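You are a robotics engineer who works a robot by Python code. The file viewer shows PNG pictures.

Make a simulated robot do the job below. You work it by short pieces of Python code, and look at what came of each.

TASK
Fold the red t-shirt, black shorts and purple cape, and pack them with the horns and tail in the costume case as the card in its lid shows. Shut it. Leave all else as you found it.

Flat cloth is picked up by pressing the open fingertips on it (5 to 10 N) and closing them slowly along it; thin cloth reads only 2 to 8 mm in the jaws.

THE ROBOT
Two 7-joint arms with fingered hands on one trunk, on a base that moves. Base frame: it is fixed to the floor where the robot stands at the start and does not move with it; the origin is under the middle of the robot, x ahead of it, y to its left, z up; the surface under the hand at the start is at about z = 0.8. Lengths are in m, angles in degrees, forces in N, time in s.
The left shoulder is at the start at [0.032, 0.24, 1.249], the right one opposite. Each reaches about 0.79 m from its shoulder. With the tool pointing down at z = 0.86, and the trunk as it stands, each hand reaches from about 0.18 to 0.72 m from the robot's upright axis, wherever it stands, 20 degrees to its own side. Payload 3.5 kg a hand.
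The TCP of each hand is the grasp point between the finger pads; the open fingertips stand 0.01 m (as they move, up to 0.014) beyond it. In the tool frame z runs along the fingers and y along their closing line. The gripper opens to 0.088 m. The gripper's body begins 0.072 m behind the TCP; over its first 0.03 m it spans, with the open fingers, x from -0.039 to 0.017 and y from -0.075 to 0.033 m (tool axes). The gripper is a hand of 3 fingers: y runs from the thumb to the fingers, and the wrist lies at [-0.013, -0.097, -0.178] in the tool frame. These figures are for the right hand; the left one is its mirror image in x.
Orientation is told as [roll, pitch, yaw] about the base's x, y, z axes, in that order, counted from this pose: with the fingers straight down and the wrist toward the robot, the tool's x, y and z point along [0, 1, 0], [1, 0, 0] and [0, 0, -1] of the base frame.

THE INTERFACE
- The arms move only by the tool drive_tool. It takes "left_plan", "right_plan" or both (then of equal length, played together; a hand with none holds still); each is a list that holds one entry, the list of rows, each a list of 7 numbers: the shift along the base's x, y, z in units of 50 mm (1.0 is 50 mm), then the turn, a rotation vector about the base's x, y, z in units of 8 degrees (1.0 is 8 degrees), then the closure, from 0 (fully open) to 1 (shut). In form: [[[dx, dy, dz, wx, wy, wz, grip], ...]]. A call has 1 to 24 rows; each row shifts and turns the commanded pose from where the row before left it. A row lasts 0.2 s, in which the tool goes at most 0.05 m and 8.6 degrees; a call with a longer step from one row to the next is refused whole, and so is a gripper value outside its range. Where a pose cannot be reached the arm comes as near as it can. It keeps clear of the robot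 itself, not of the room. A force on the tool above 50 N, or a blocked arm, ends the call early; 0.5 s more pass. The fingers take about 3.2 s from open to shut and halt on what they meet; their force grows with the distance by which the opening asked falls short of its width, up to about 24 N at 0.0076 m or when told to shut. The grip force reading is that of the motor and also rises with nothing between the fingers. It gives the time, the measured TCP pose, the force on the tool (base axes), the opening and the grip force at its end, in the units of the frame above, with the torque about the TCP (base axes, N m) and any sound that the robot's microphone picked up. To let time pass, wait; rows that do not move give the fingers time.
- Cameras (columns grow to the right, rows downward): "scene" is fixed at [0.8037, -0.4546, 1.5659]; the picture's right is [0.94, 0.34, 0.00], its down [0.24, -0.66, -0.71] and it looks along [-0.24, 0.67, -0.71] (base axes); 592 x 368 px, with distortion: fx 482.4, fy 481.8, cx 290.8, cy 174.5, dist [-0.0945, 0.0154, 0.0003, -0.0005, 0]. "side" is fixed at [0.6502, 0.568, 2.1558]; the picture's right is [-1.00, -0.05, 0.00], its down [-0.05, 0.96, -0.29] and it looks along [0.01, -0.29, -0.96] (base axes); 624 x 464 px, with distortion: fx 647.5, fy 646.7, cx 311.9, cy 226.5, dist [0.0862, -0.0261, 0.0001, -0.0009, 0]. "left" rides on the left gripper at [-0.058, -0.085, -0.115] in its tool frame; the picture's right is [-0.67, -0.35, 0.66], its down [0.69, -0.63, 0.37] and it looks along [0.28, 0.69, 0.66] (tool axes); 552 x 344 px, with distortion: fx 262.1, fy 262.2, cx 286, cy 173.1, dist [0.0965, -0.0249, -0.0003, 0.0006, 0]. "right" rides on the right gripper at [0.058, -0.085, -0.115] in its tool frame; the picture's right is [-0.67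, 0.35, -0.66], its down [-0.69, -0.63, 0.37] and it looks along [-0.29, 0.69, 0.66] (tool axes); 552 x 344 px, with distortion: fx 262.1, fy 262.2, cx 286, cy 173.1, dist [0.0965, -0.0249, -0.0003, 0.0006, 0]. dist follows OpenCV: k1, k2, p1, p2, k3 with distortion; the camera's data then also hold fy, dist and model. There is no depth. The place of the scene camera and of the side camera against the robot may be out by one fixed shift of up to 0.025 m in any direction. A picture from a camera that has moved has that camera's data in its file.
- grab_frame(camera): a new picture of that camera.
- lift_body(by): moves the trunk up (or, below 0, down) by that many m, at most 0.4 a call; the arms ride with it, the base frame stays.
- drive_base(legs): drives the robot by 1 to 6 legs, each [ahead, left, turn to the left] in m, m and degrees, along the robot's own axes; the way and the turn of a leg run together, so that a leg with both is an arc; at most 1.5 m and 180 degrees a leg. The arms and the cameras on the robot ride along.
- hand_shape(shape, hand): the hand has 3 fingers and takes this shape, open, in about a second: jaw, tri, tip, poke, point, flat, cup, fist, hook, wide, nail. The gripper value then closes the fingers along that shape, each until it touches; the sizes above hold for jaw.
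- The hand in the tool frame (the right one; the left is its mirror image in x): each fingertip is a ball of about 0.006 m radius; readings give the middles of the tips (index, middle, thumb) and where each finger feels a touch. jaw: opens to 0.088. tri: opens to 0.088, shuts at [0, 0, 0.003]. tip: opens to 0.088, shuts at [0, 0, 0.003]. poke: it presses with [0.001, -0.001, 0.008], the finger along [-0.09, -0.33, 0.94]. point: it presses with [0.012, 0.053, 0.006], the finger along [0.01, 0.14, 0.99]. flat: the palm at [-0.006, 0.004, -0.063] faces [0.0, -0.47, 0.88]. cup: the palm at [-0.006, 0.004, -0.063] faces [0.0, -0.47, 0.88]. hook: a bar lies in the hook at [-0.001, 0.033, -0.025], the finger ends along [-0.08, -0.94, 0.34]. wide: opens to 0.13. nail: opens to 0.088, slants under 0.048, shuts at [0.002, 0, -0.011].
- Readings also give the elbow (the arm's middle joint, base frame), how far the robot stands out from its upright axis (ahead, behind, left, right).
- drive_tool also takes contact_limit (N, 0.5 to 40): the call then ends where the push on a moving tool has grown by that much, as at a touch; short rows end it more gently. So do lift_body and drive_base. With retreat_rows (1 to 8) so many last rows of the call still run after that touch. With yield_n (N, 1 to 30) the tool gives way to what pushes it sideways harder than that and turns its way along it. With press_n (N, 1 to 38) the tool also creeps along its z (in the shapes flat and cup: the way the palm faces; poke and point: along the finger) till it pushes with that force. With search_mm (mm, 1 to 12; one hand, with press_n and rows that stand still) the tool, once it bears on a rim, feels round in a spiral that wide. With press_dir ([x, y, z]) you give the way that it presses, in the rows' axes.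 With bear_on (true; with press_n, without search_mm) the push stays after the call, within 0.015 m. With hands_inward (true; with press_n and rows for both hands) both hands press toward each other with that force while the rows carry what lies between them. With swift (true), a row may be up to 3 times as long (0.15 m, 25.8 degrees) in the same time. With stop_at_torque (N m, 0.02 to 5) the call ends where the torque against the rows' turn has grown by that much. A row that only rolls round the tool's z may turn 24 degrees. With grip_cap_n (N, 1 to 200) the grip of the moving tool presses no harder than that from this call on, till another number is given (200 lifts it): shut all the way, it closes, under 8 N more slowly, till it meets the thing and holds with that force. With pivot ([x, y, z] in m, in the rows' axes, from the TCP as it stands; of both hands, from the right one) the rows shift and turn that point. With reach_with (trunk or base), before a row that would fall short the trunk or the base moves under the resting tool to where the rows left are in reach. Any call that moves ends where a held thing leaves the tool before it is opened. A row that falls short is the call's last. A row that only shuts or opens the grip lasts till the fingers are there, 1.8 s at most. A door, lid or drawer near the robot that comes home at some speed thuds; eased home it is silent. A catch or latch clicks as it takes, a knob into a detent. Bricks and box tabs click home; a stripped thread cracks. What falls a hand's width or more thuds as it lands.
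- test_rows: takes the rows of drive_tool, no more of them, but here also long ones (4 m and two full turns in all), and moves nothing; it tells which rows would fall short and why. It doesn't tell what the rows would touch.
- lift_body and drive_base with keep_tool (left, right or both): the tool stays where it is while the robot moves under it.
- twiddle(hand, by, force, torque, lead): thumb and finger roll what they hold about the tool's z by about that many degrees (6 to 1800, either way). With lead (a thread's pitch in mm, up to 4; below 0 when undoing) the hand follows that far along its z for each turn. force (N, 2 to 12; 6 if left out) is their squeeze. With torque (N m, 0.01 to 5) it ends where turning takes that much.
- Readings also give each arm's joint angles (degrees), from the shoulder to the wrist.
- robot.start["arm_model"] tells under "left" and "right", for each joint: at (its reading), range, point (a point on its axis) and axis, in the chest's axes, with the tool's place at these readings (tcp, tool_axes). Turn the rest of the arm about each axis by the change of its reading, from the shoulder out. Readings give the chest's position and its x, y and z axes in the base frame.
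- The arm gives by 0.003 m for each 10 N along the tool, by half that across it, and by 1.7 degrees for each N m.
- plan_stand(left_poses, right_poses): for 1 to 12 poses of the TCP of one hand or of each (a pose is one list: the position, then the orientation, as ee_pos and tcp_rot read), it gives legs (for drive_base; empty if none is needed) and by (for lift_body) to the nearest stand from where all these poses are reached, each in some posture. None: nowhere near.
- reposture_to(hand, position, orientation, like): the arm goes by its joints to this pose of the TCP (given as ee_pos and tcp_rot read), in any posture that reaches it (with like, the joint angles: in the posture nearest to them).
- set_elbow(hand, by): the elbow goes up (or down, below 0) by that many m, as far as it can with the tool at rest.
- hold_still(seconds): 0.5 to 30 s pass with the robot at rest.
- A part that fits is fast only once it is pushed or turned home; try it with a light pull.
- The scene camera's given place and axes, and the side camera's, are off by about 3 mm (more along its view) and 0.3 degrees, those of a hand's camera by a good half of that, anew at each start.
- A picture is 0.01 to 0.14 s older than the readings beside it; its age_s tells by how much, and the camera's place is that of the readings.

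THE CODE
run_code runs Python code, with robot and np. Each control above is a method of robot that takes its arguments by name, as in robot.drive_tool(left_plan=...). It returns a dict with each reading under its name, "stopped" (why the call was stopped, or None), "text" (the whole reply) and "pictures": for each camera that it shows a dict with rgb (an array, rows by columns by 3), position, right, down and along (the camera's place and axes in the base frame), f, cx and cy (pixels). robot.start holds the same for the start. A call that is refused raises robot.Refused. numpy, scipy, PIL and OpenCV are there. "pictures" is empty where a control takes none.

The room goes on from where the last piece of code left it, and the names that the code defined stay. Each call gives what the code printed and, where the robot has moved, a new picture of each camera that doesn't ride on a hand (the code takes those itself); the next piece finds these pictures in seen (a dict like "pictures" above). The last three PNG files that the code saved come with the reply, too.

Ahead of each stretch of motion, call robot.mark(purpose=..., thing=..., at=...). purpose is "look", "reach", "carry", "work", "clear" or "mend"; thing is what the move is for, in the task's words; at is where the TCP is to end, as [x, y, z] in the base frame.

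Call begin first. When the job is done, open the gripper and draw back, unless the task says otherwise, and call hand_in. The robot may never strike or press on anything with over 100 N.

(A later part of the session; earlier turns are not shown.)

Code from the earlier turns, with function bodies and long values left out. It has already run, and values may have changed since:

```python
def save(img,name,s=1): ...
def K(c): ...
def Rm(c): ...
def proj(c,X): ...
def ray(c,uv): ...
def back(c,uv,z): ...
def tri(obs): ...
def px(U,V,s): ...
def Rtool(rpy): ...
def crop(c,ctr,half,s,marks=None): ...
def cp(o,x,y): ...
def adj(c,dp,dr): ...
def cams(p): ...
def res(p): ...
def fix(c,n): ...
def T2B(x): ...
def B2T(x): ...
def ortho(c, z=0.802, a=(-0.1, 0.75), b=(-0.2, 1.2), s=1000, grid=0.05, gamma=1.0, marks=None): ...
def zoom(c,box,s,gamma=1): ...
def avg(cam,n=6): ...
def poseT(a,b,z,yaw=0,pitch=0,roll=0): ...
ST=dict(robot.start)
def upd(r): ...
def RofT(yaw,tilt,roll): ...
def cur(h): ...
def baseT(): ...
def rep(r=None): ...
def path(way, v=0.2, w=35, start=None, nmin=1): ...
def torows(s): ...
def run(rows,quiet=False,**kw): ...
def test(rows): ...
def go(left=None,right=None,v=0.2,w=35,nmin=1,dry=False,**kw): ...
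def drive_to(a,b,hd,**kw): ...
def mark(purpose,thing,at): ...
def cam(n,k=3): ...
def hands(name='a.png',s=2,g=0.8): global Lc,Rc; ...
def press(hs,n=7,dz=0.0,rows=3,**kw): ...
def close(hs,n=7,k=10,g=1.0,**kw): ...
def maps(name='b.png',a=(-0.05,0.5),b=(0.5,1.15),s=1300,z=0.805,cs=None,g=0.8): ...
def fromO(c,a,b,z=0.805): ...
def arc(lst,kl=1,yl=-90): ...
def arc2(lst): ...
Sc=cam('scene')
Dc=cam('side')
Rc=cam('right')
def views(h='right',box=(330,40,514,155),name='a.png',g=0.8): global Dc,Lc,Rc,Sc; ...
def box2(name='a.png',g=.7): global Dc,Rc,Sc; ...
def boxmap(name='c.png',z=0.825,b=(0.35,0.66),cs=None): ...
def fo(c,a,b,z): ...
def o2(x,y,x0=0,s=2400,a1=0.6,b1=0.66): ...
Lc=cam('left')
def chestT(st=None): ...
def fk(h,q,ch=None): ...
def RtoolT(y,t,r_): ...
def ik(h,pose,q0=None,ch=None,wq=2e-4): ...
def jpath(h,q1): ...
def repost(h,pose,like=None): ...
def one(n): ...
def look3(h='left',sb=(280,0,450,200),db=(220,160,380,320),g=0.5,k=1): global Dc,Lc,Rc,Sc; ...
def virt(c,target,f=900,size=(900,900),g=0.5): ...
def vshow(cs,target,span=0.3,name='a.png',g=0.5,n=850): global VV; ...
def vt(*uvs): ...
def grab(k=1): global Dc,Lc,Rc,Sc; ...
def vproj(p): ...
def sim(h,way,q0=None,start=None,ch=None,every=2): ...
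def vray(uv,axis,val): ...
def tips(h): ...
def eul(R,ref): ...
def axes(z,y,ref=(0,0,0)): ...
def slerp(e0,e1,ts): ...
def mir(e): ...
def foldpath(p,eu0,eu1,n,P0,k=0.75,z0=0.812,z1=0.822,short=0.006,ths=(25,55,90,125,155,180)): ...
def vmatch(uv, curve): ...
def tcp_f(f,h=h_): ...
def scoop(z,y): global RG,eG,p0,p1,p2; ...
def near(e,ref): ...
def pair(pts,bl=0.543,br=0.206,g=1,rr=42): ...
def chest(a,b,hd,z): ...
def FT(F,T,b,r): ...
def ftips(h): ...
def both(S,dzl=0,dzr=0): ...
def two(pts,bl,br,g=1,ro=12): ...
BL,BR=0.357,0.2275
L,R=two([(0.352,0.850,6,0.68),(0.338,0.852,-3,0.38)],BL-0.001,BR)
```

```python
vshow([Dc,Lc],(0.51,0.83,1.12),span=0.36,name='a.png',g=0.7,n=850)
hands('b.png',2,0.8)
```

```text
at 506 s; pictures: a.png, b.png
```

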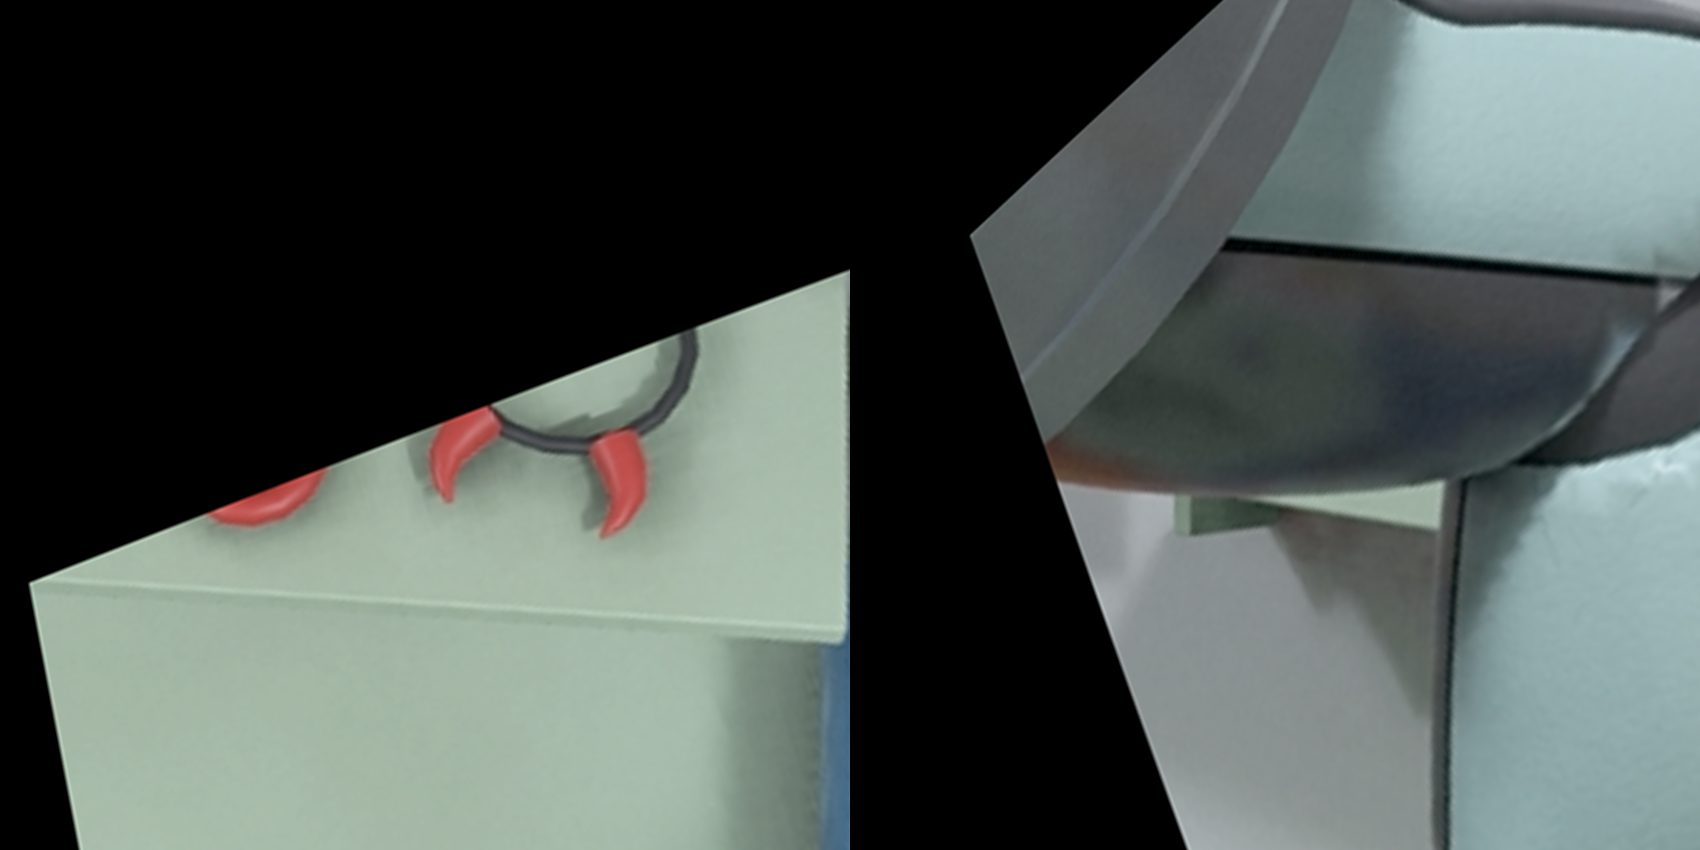

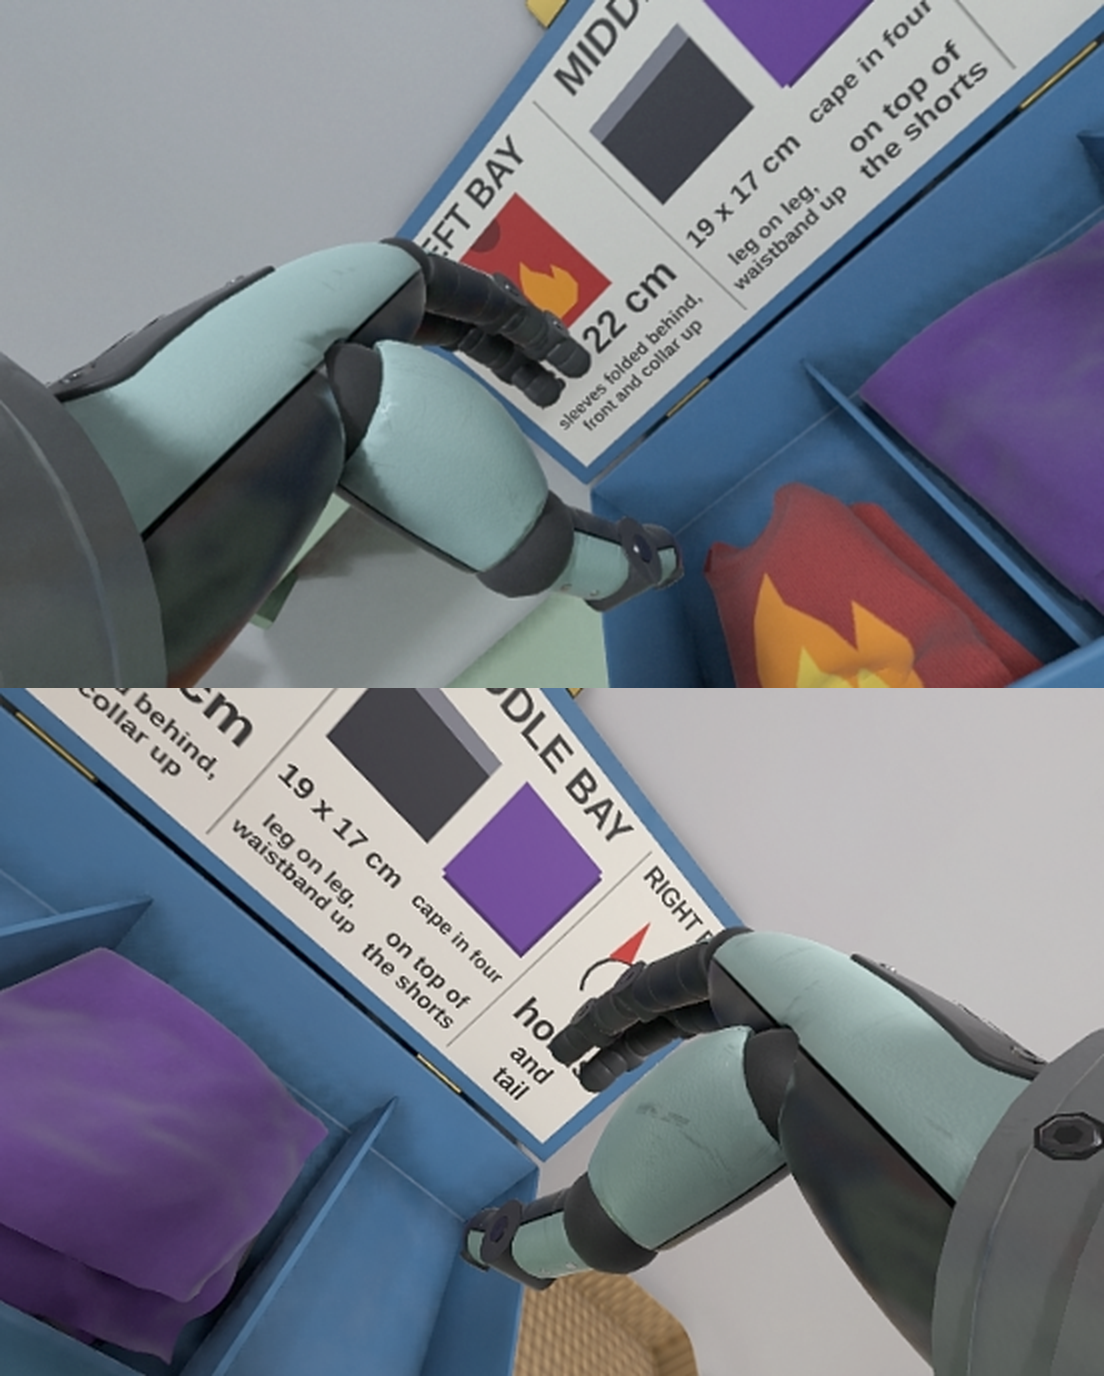

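```python
mark('reach','horns and tail',(0.36,0.73,1.21))
r=go(left=[(0.36,0.402,1.21,0,25,0,0.5)],right=[(0.36,0.182,1.21,0,25,0,0.5)],v=0.17)
r=drive_to(-0.275,0.84,0)
grab(3)
vshow([Lc,Rc,Dc],(0.52,0.84,1.12),span=0.36,name='a.png',g=0.7,n=850)
maps('b.png',a=(0.40,0.64),b=(0.66,1.04),s=2200,z=1.12,cs=(Lc,Rc,Dc),g=0.7)
```

```text
l [0.3606 0.4025 1.2098] [ 0.2 24.7 -0.1] open 0.044 gf 0.1 F [0.8 0.1 1. ] q [  74   18  -10   93   48 -120   68] elb [0.08 0.54 1.1 ]
  r [0.3605 0.1824 1.2101] [ 0.2 24.9 -0.1] open 0.044 gf 0.1 F [-0.   0.5 -0.6] q [  80   35  -30   93   62 -110   82] elb [ 0.08 -0.03  1.16]
  t 508.1 base [-0.274  0.293 -0.3  ] chest [-0.269  0.291  1.181]
  l [0.3532 0.9556 1.2101] [ 1.3 24.8 -0.1] open 0.044 gf 0.0 F [ 0.2 -1.   1.5] q [  74   18  -10   93   48 -120   68] elb [0.07 1.09 1.1 ]
  r [0.3572 0.736  1.2101] [ 1.3 25.1 -0.1] open 0.044 gf 0.0 F [-1.1  0.6 -0.2] q [  80   35  -30   93   62 -110   82] elb [0.08 0.52 1.16]
  t 511.7 base [-0.281  0.834  0.8  ] chest [-0.274  0.833  1.181]
at 512 s; pictures: scene, side, a.png, b.png
```

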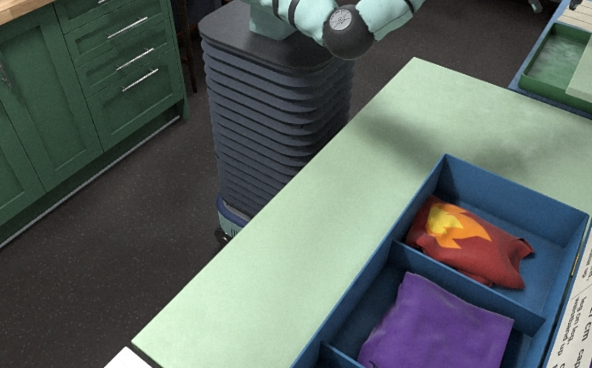

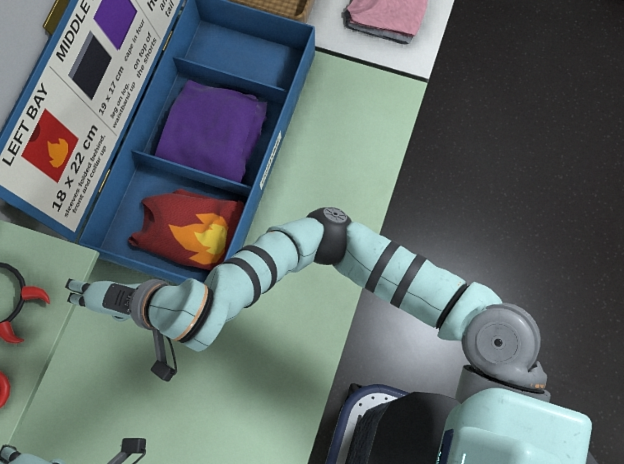

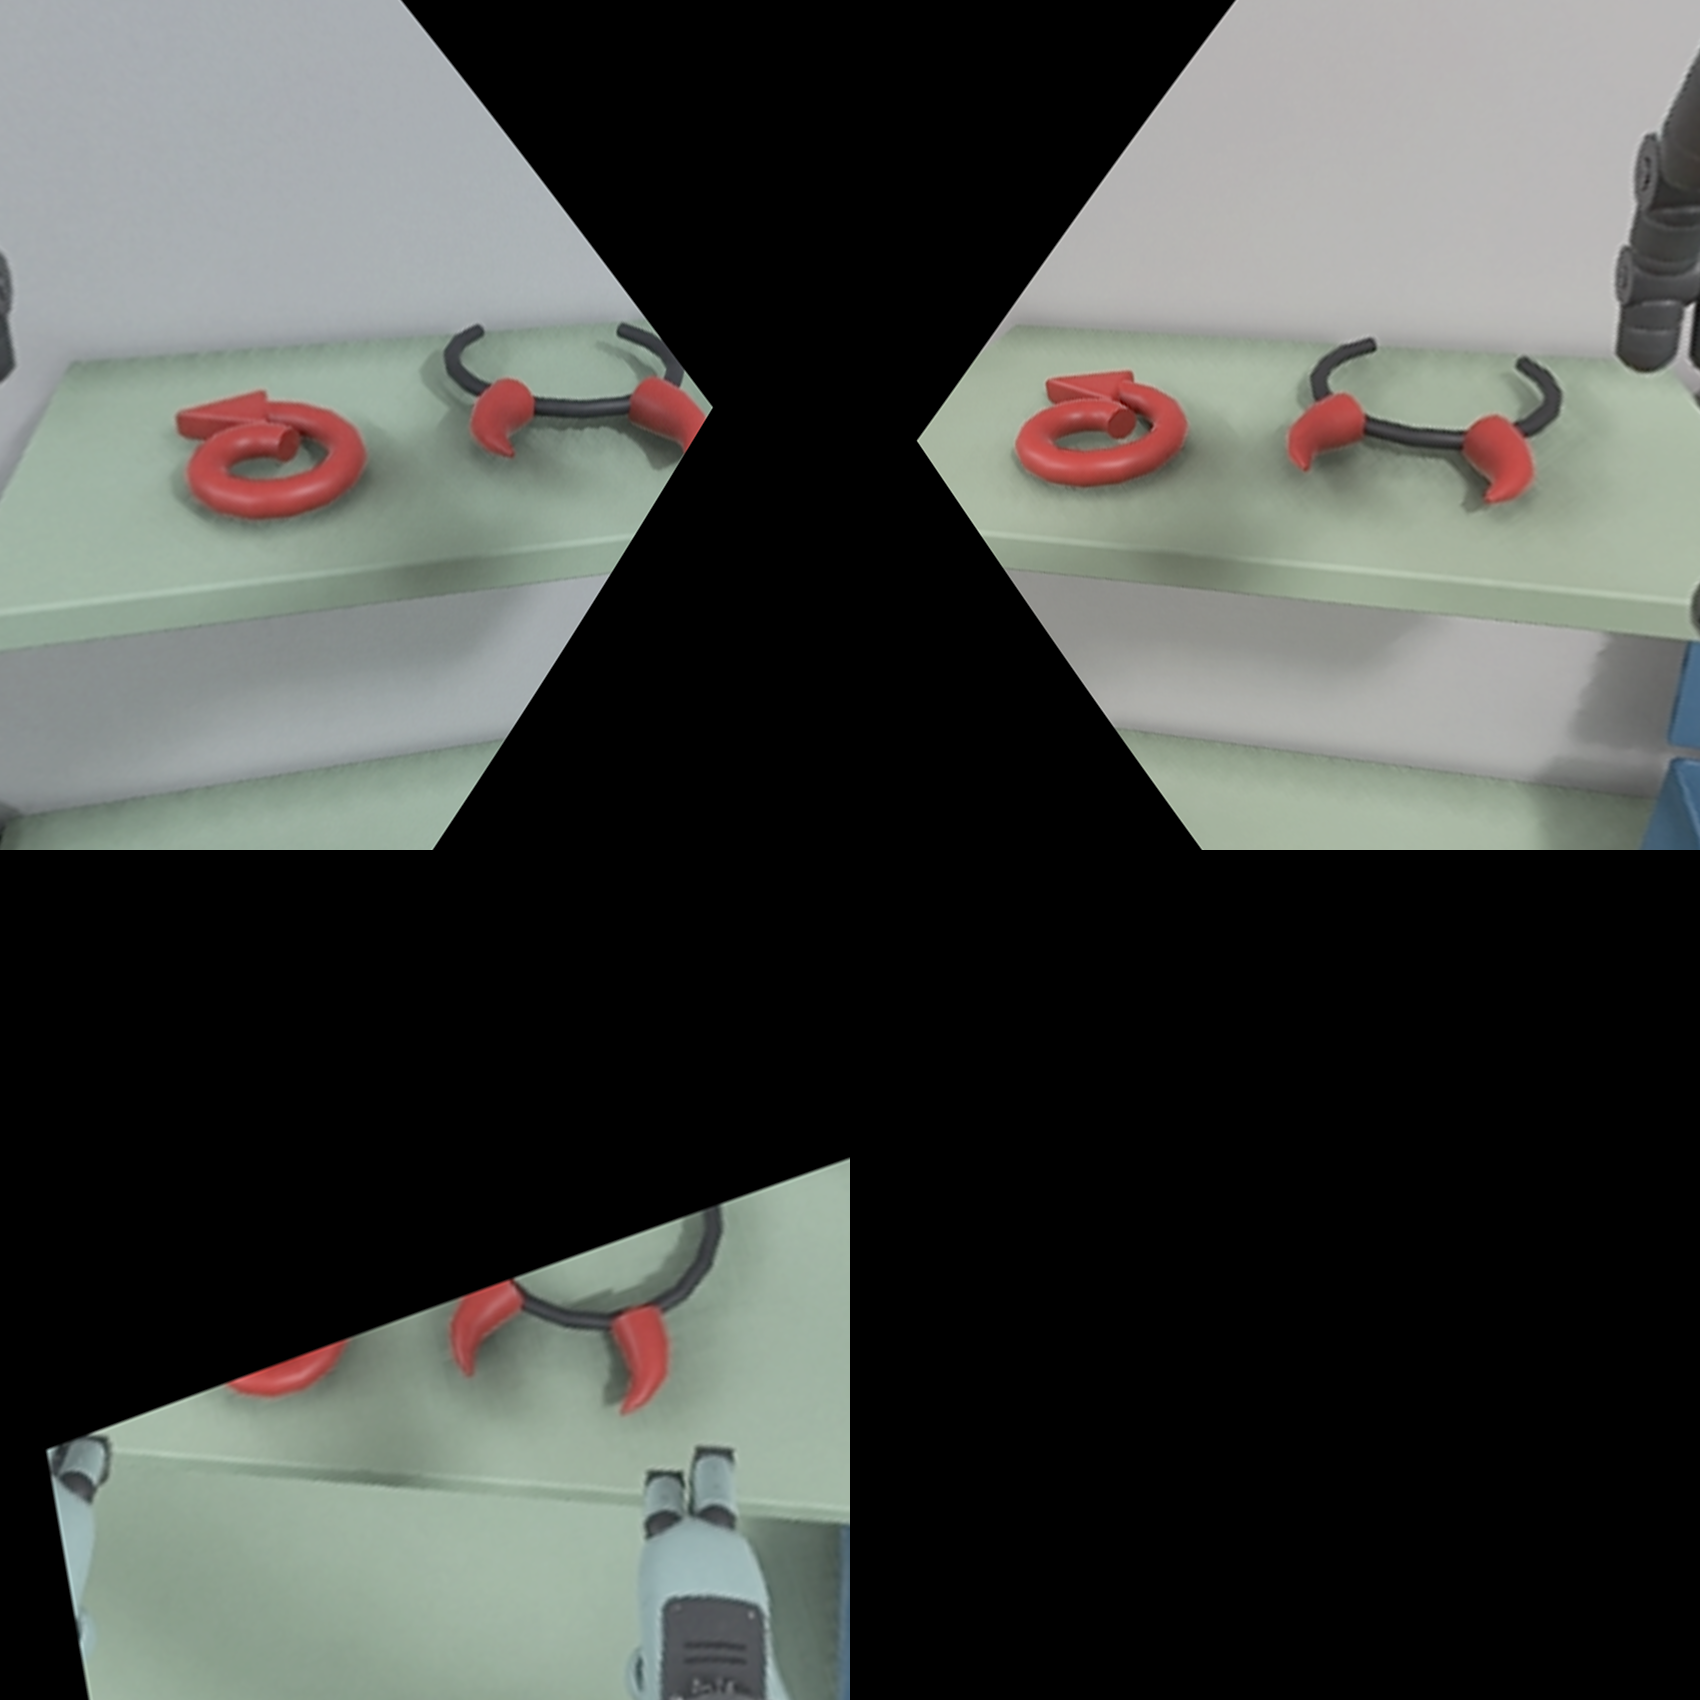

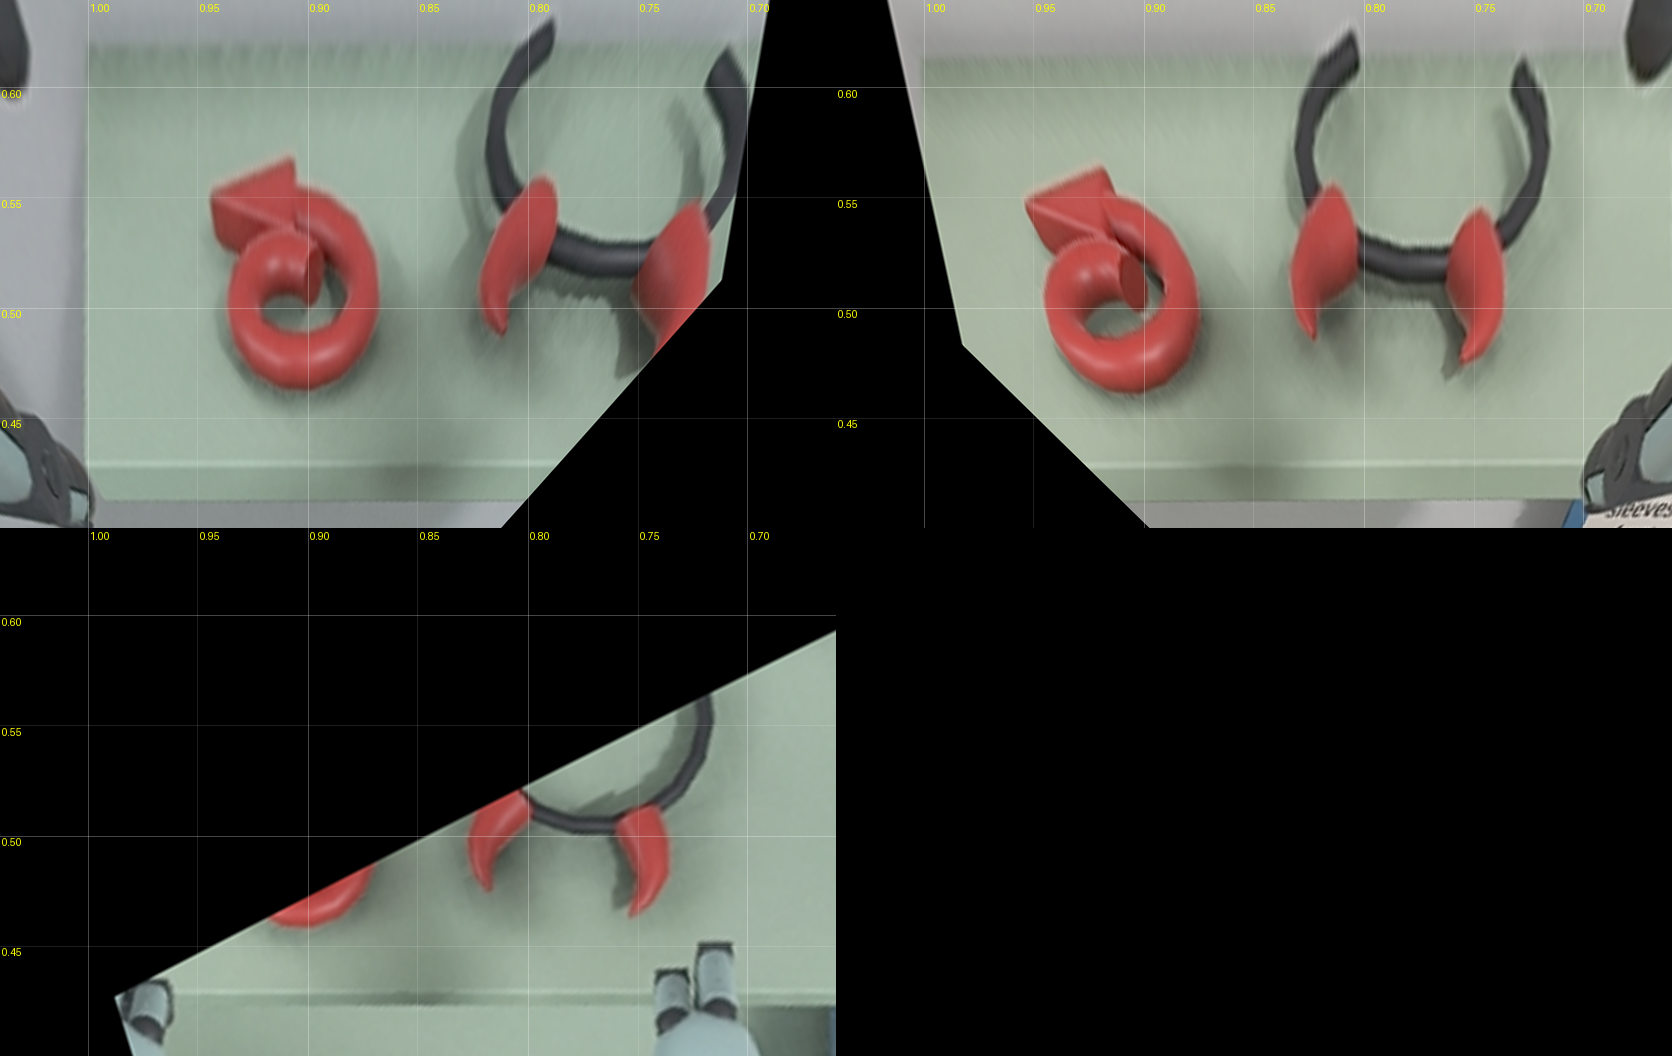

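```python
print('horn tip L');vt((512,457),(1306,470),(470,1375))
print('horn tip R');vt((1488,502),(622,1413))
print('band end L');vt((482,330),(1375,344))
print('band end R');vt((620,328),(1522,362))
print('band at horn L');vt((534,406),(1364,428),(521,1303))
print('band at horn R');vt((631,405),(1464,442),(613,1322))
print('tail cap');vt((289,444),(1119,424))
print('arrow tip');vt((177,414),(1046,383))
print('arrow back');vt((265,391),(1131,372))
print('shelf corner');vt((73,362),(1014,326))
for uv in((270,497),(1090,467),(275,1383)): print([np.round(vray(uv,2,z),4) for z in(1.12,1.123,1.126)])
for uv in((582,407),(1415,437),(567,1320)): print([np.round(vray(uv,2,z),4) for z in(1.122,1.126,1.13)])
maps('b.png',a=(0.43,0.62),b=(0.70,0.97),s=3000,z=1.124,cs=(Lc,Rc,Dc),g=0.7)
```

```text
horn tip L
[0.4694 0.8183 1.131 ] [[np.float64(-2.7), np.float64(0.2)], [np.float64(6.1), np.float64(-1.3)], [np.float64(-3.0), np.float64(1.8)]]
horn tip R
[0.4597 0.7557 1.1295] [[np.float64(5.7), np.float64(1.2)], [np.float64(-4.5), np.float64(-1.2)]]
band end L
[0.5742 0.8017 1.1383] [[np.float64(0.1), np.float64(1.8)], [np.float64(0.1), np.float64(-1.9)]]
band end R
[0.5617 0.7368 1.1393] [[np.float64(0.1), np.float64(1.9)], [np.float64(0.2), np.float64(-2.1)]]
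band at horn L
[0.5033 0.7995 1.1325] [[np.float64(-3.4), np.float64(2.1)], [np.float64(6.4), np.float64(-3.2)], [np.float64(-2.6), np.float64(1.9)]]
band at horn R
[0.4976 0.7609 1.1325] [[np.float64(-5.4), np.float64(1.1)], [np.float64(8.4), np.float64(-2.4)], [np.float64(-2.6), np.float64(2.4)]]
tail cap
[0.4898 0.8971 1.1326] [[np.float64(0.3), np.float64(2.5)], [np.float64(0.1), np.float64(-2.4)]]
arrow tip
[0.5171 0.9391 1.1349] [[np.float64(0.4), np.float64(3.4)], [np.float64(0.1), np.float64(-3.1)]]
arrow back
[0.5291 0.905  1.1367] [[np.float64(0.2), np.float64(2.0)], [np.float64(0.1), np.float64(-1.9)]]
shelf corner
[0.5987 0.9942 1.1264] [[np.float64(0.4), np.float64(2.9)], [np.float64(-0.0), np.float64(-2.6)]]
[array([0.4763, 0.9056, 1.12  ]), array([0.4717, 0.9054, 1.123 ]), array([0.467 , 0.9052, 1.126 ])]
[array([0.4748, 0.9048, 1.12  ]), array([0.4701, 0.9027, 1.123 ]), array([0.4655, 0.9006, 1.126 ])]
[array([0.4647, 0.8977, 1.12  ]), array([0.4633, 0.8974, 1.123 ]), array([0.462 , 0.8971, 1.126 ])]
[array([0.5197, 0.7702, 1.122 ]), array([0.5123, 0.7734, 1.126 ]), array([0.5049, 0.7766, 1.13  ])]
[array([0.5154, 0.7816, 1.122 ]), array([0.5081, 0.7818, 1.126 ]), array([0.5008, 0.7821, 1.13  ])]
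[array([0.5032, 0.7788, 1.122 ]), array([0.5012, 0.7788, 1.126 ]), array([0.4993, 0.7789, 1.13  ])]
at 512 s; pictures: b.png
```

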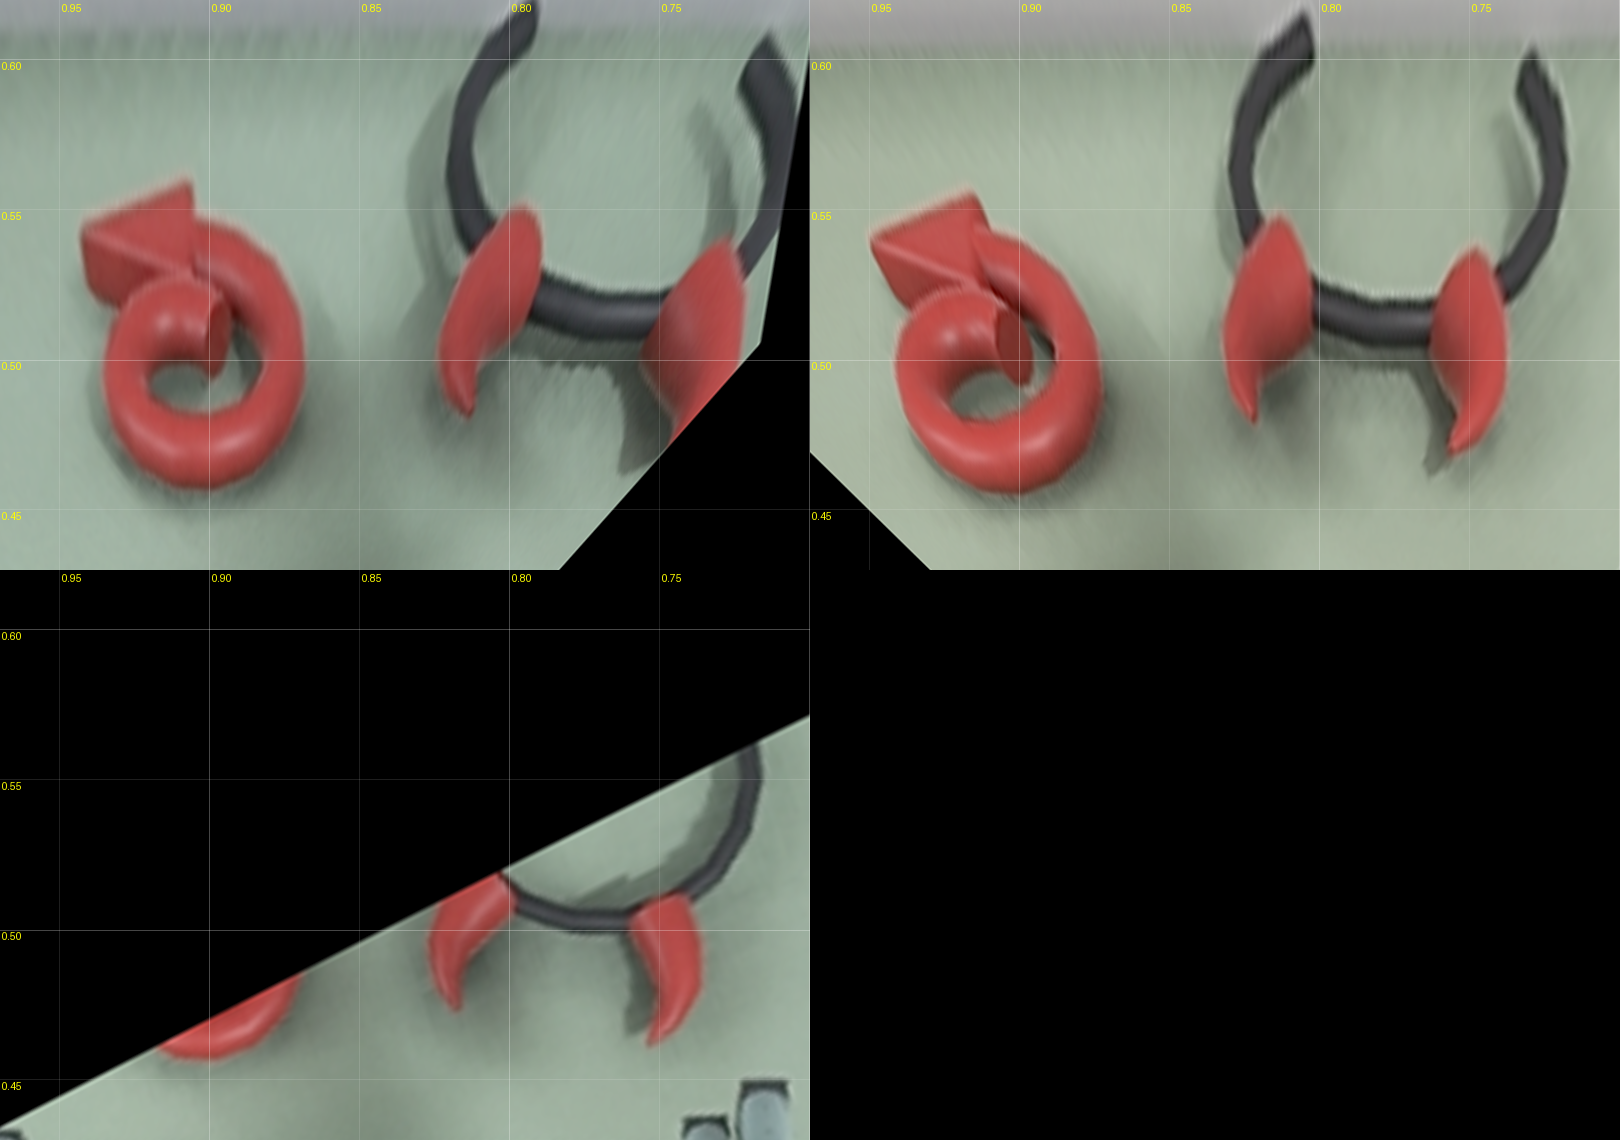

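```python
print(np.round(fk('left',ST['left_joint angles'])[2],3))
for bb,cz in ((0.834,1.18),(0.90,1.18),(0.90,1.12),(0.92,1.22),(0.92,1.15)):
    ch=chest(-0.281 if bb<0.85 else -0.27,bb,0,cz);print('base',bb,cz)
    for t in (12,16,20,24,28):
        q,e,ea,elb=ik('right',np.array([0.498,0.781,1.133,-9,t,0]),None,ch)
        if e<0.0005 and q[3]>15: print(' R',t,q,elb);break
    for ro in (30,35,40,45,50):
        q,e,ea,elb=ik('left',np.array([0.49,0.902,1.131,-50,0,ro]),None,ch)
        if e<0.0005 and q[3]>15: print(' L',ro,q,elb);break
print(RtoolT(-50,0,40))
```

```text
[[-0.239  1.006  1.178]
 [-0.219  1.069  1.189]
 [-0.136  1.079  1.156]
 [ 0.07   1.09   1.103]
 [ 0.126  1.051  1.17 ]
 [ 0.188  0.965  1.333]
 [ 0.237  0.966  1.307]]
base 0.834 1.18
 R 28 [ 94.   8. -29.  28.  21. -65.  66.] [0.08 0.67 1.19]
 L 45 [ 96.  12. -33.  26.  48. -62. -17.] [0.08 1.01 1.21]
base 0.9 1.18
 R 16 [ 94.  14. -21.  29.  34. -76.  54.] [0.09 0.7  1.2 ]
base 0.9 1.12
 R 16 [101.  17. -18.  33.  37. -85.  55.] [0.11 0.7  1.16]
 L 50 [107.   7. -35.  26.  45. -69.  -9.] [0.09 1.04 1.18]
base 0.92 1.22
 R 16 [ 89.  14. -22.  26.  33. -68.  51.] [0.08 0.72 1.23]
base 0.92 1.15
 R 12 [101.  17. -18.  22.  39. -79.  49.] [0.1  0.72 1.21]
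[[ 0.5868  0.6428  0.4924]
 [ 0.4924 -0.766   0.4132]
 [ 0.6428 -0.     -0.766 ]]
at 512 s; pictures: none, as the robot has not moved
```

```python
for bb,cz in ((0.78,1.18),(0.72,1.18),(0.72,1.13),(0.68,1.18)):
    ch=chest(-0.27,bb,0,cz);print('base',bb,cz)
    for ro in (25,30,35,40,45,50):
        q,e,ea,elb=ik('left',np.array([0.49,0.902,1.131,-50,0,ro]),None,ch)
        if e<0.0005 and q[3]>15: print(' L',ro,q,elb);break
for bb,cz in ((0.13,1.18),(0.13,1.10),(0.20,1.10),(0.05,1.10),(0.0,1.10)):
    ch=chest(-0.27,bb,0,cz);print('base',bb,cz)
    print(' R',ik('right',np.array([0.445,0.087,0.82,0,14,0]),None,ch))
    print(' R front',ik('right',np.array([0.385,0.087,0.82,0,8,0]),None,ch))
    print(' L front',ik('left',np.array([0.345,0.08,0.82,-95,0,15]),None,ch))
    print(' L back',ik('left',np.array([0.49,0.085,0.82,-55,0,35]),None,ch))
```

```text
base 0.78 1.18
 L 30 [ 99.  16. -19.  18.  59. -71. -27.] [0.09 0.98 1.23]
base 0.72 1.18
 L 30 [ 93.  23. -18.  28.  63. -77. -27.] [0.09 0.96 1.21]
base 0.72 1.13
 L 30 [ 99.  26. -16.  31.  65. -85. -23.] [0.11 0.97 1.18]
base 0.68 1.18
 L 30 [ 91.  27. -15.  28.  65. -78. -31.] [0.09 0.94 1.21]
base 0.13 1.18
 R (array([ 73.,  -0., -39.,  15.,  15., -37.,  61.]), np.float64(0.0003), np.float64(0.0), array([ 0.06, -0.02,  1.07]))
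 R front (array([ 55.,   6., -31.,  55.,  19., -67.,  63.]), np.float64(0.0), np.float64(0.0), array([ 0.02, -0.08,  1.  ]))
 L front (array([ 76.,  -4.,  -7.,  12.,  72., -67., -76.]), np.float64(0.0016), np.float64(0.4), array([0.06, 0.27, 1.09]))
 L back (array([ 80.,  -3., -82.,  11.,  64., -18.,  -9.]), np.float64(0.0578), np.float64(6.5), array([0.05, 0.25, 1.08]))
base 0.13 1.1
 R (array([ 66.,   9., -28.,  56.,  21., -69.,  61.]), np.float64(0.0), np.float64(0.0), array([ 0.07, -0.08,  0.94]))
 R front (array([ 58.,   8., -24.,  74.,  27., -89.,  65.]), np.float64(0.0), np.float64(0.0), array([ 0.04, -0.09,  0.91]))
 L front (array([ 69.,   4., -18.,  52.,  79., -89., -43.]), np.float64(0.0), np.float64(0.0), array([0.07, 0.32, 0.96]))
 L back (array([ 90.,  -2., -67.,  11.,  65., -32., -16.]), np.float64(0.02), np.float64(3.2), array([0.08, 0.24, 1.04]))
base 0.2 1.1
 R (array([ 60.,  16., -24.,  64.,  26., -70.,  55.]), np.float64(0.0), np.float64(0.0), array([ 0.06, -0.06,  0.93]))
 R front (array([ 52.,  15., -20.,  81.,  32., -89.,  59.]), np.float64(0.0), np.float64(0.0), array([ 0.03, -0.07,  0.9 ]))
 L front (array([ 79.,  -5., -17.,  34.,  73., -78., -49.]), np.float64(0.0001), np.float64(0.0), array([0.07, 0.33, 1.  ]))
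 L back (array([ 93.,  -7., -80.,  11.,  67., -29.,  -4.]), np.float64(0.0445), np.float64(6.7), array([0.07, 0.29, 1.04]))
base 0.05 1.1
 R (array([ 77.,  -1., -33.,  36.,  17., -63.,  68.]), np.float64(0.0), np.float64(0.0), array([ 0.07, -0.09,  0.99]))
 R front (array([ 66.,  -1., -28.,  60.,  22., -85.,  71.]), np.float64(0.0), np.float64(0.0), array([ 0.05, -0.12,  0.94]))
 L front (array([ 62.,  12., -14.,  62.,  85., -97., -42.]), np.float64(0.0), np.float64(0.0), array([0.06, 0.29, 0.93]))
 L back (array([ 84.,   5., -37.,  20.,  48., -41., -26.]), np.float64(0.0002), np.float64(0.0), array([0.09, 0.21, 1.02]))
base 0.0 1.1
 R (array([ 90., -10., -53.,  11.,  31., -49.,  73.]), np.float64(0.0073), np.float64(1.3), array([ 0.06, -0.08,  1.04]))
 R front (array([ 73.,  -6., -31.,  46.,  20., -80.,  74.]), np.float64(0.0), np.float64(0.0), array([ 0.06, -0.12,  0.97]))
 L front (array([  59.,   16.,  -11.,   66.,   89., -102.,  -43.]), np.float64(0.0), np.float64(0.0), array([0.05, 0.27, 0.93]))
 L back (array([ 76.,  15., -38.,  36.,  51., -47., -23.]), np.float64(0.0001), np.float64(0.0), array([0.09, 0.22, 1.  ]))
at 512 s; pictures: none, as the robot has not moved
```

```python
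mark('reach','horns',(0.498,0.781,1.134))
r=drive_to(-0.27,0.905,0)
W=[(0.45,0.79,1.195,-5,20,0,0.62),(0.494,0.7815,1.162,-9,17,0,0.66)]
if go(right=W,dry=True):
    r=go(right=W,v=0.12)
    grab(3)
    vshow([Rc,Lc,Dc],(0.498,0.78,1.14),span=0.16,name='a.png',g=0.7,n=800)
    print(ftips('right'))
```

```text
l [0.3659 1.0216 1.2096] [ 0.6 24.8 -0.2] open 0.044 gf 0.1 F [ 0.7 -1.8  3.5] q [  74   18  -10   93   48 -120   68] elb [0.08 1.16 1.1 ]
  r [0.3673 0.802  1.21  ] [ 0.6 25.  -0.2] open 0.044 gf 0.1 F [-0.1  1.8 -0.4] q [  80   35  -30   93   62 -110   82] elb [0.08 0.59 1.16]
  t 513.3 base [-0.27   0.905  0.   ] chest [-0.263  0.907  1.181]
TEST n=5 k=1 ['every row is in reach']
  l [0.3658 1.0189 1.21  ] [ 0.5 24.8 -0.1] open 0.044 gf 0.0 F [0.6 0.7 2.2] q [  74   18  -10   94   48 -120   68] elb [0.08 1.16 1.1 ]
  r [0.4939 0.78   1.1621] [-8.9 17.1  0. ] open 0.0302 gf 0.1 F [0.2 0.2 0.3] q [ 95  22 -36  39  50 -81  62] elb [0.1  0.68 1.21]
  t 515.7 base [-0.27   0.904  0.   ] chest [-0.263  0.904  1.181]
[[0.5158 0.7816 1.1646]
 [0.514  0.7677 1.1654]
 [0.4738 0.7828 1.1533]]
at 516 s; pictures: scene, side, a.png
```

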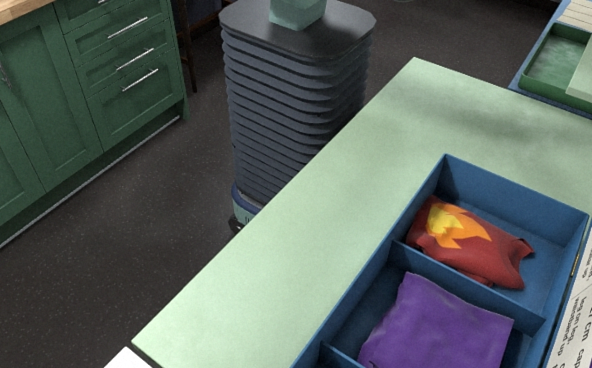

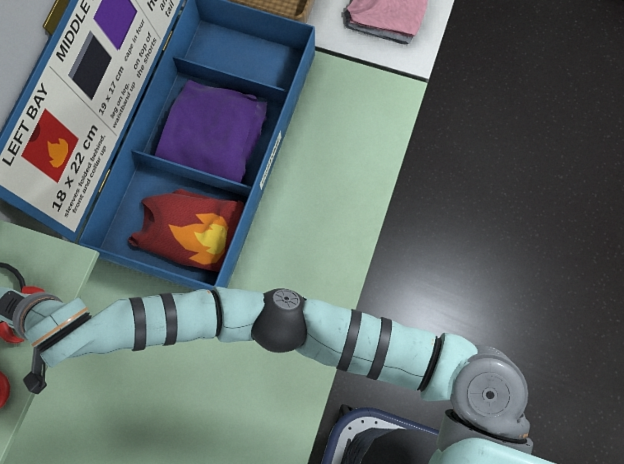

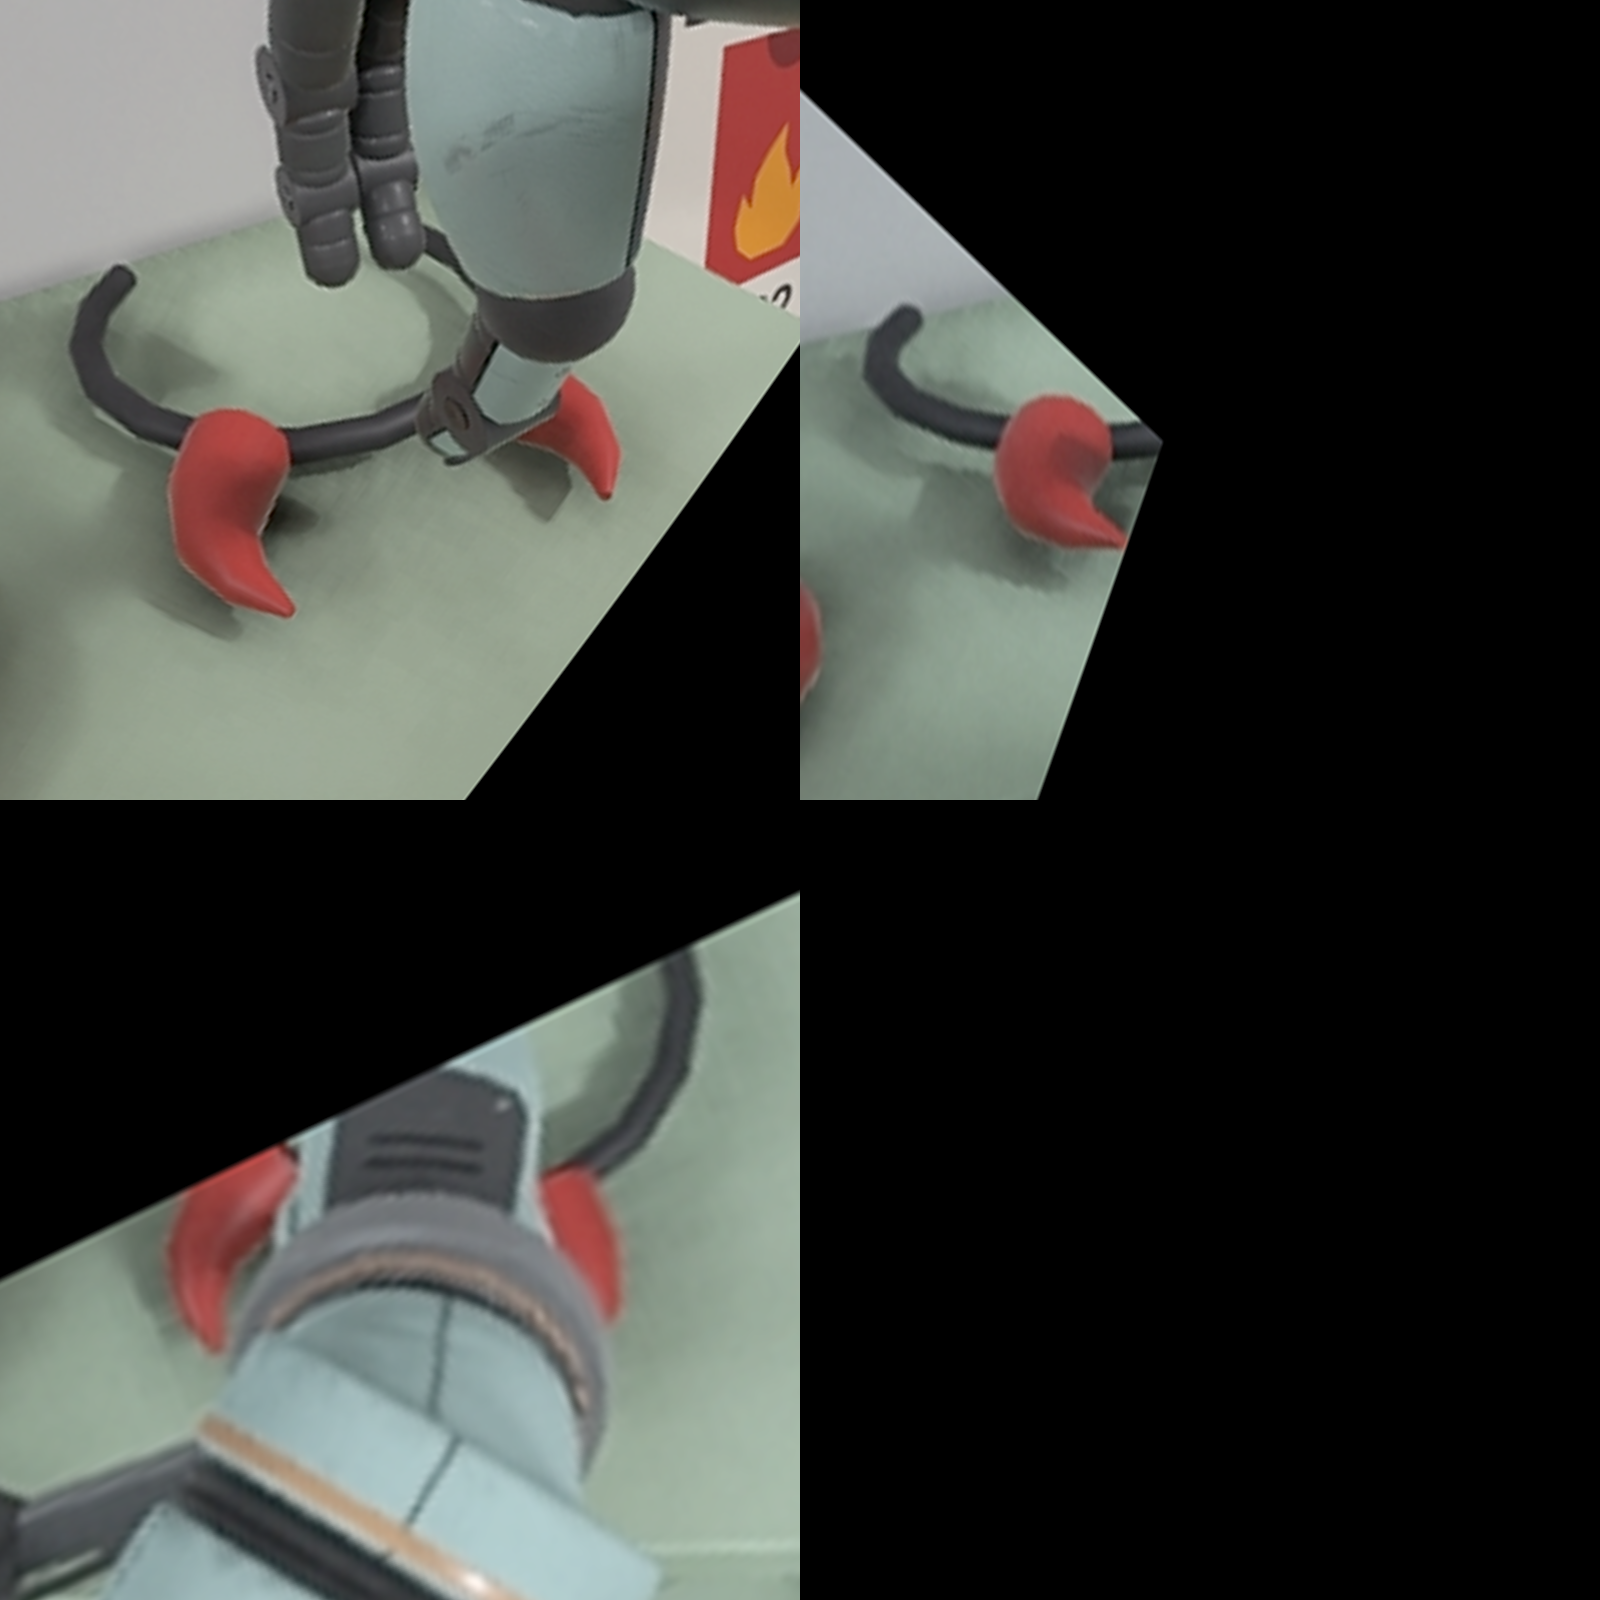

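```python
vt((289,447),(1111,441));vt((126,273),(916,316));vt((293,612),(218,1352))
for uv in((293,612),(607,497),(289,447),(350,436),(410,416)): print([np.round(vray(uv,2,z),4) for z in(1.128,1.131,1.134)])
for p in ftips('right'): print(vproj(p))
```

```text
[0.4998 0.8023 1.1369] [[np.float64(10.4), np.float64(2.6)], [np.float64(-10.1), np.float64(-2.8)]]
[0.5709 0.8075 1.1421] [[np.float64(4.9), np.float64(4.0)], [np.float64(-4.7), np.float64(-4.4)]]
[0.4733 0.8181 1.1264] [[np.float64(7.4), np.float64(3.7)], [np.float64(-4.2), np.float64(-5.7)]]
[array([0.4735, 0.8192, 1.128 ]), array([0.4714, 0.8202, 1.131 ]), array([0.4693, 0.8211, 1.134 ])]
[array([0.4624, 0.7556, 1.128 ]), array([0.4606, 0.7581, 1.131 ]), array([0.4587, 0.7607, 1.134 ])]
[array([0.5106, 0.7994, 1.128 ]), array([0.5076, 0.8008, 1.131 ]), array([0.5045, 0.8022, 1.134 ])]
[array([0.5063, 0.7871, 1.128 ]), array([0.5033, 0.7888, 1.131 ]), array([0.5004, 0.7906, 1.134 ])]
[array([0.5044, 0.7729, 1.128 ]), array([0.5015, 0.775 , 1.131 ]), array([0.4986, 0.7771, 1.134 ])]
[array([341., 257.]), array([1143.,  261.]), array([ 389., 1065.])]
[array([405., 238.]), array([1204.,  247.]), array([ 460., 1069.])]
[array([468., 418.]), array([1262.,  381.]), array([ 390., 1282.])]
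at 516 s; pictures: none, as the robot has not moved
```

```python
r=go(right=[(0.4995,0.783,1.138,-9,15,0,0.67)],v=0.04,contact_limit=6)
r=go(right=[(0.4995,0.783,1.1345,-9,15,0,0.86),(0.4995,0.783,1.134,-9,15,0,1.0)],nmin=8,grip_cap_n=10)
r=close(['right'],0,1,1.0)
print(ftips('right'))
grab(1)
vshow([Rc,Lc],(0.498,0.78,1.14),span=0.16,name='a.png',g=0.7,n=800)
```

```text
l [0.3658 1.0188 1.2101] [ 0.5 24.8 -0.1] open 0.044 gf 0.1 F [1.1 0.4 1.7] q [  74   18  -10   94   48 -120   68] elb [0.08 1.16 1.1 ]
  r [0.4994 0.7816 1.1378] [-8.9 14.7  0. ] open 0.0305 gf 0.0 F [ 0.3  0.8 -0.1] q [ 96  19 -36  31  50 -77  58] elb [0.1  0.69 1.21]
  t 517.9 base [-0.27   0.904  0.   ] chest [-0.263  0.904  1.181]
  right_touch [[0.0051, 0.0062, 0.0025], [-0.0096, 0.0054, 0.0045], [-0.0004, -0.0031, 0.0029]]
  l [0.3655 1.019  1.2102] [ 0.5 24.8 -0.1] open 0.044 gf 0.1 F [1.2 0.3 1.6] q [  74   18  -10   93   48 -120   68] elb [0.08 1.16 1.1 ]
  r [0.4988 0.7834 1.1346] [-9.3 15.4  0. ] open 0.0113 gf 9.8 F [0.3 2.  0.4] q [ 95  20 -37  33  49 -77  60] elb [0.1  0.69 1.21]
  t 520.6 base [-0.27   0.904  0.   ] chest [-0.263  0.904  1.181]
  right_touch [[0.0053, 0.0064, 0.003], [-0.0105, 0.0055, 0.0036], [-0.0003, -0.003, 0.0033]]
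  l [0.3656 1.0192 1.2101] [ 0.5 24.8 -0.1] open 0.044 gf 0.1 F [1.2 0.4 1.8] q [  74   18  -10   93   48 -120   68] elb [0.08 1.16 1.1 ]
  r [0.4989 0.7834 1.1346] [-9.3 15.4 -0.1] open 0.0111 gf 9.9 F [0.3 2.  0.7] q [ 95  20 -37  33  49 -77  60] elb [0.1  0.69 1.21]
  t 521.0 base [-0.27   0.904  0.   ] chest [-0.263  0.905  1.181]
[[0.5084 0.7859 1.1352]
 [0.5064 0.7718 1.1345]
 [0.4928 0.7851 1.1323]]
at 521 s; pictures: scene, side, a.png
```

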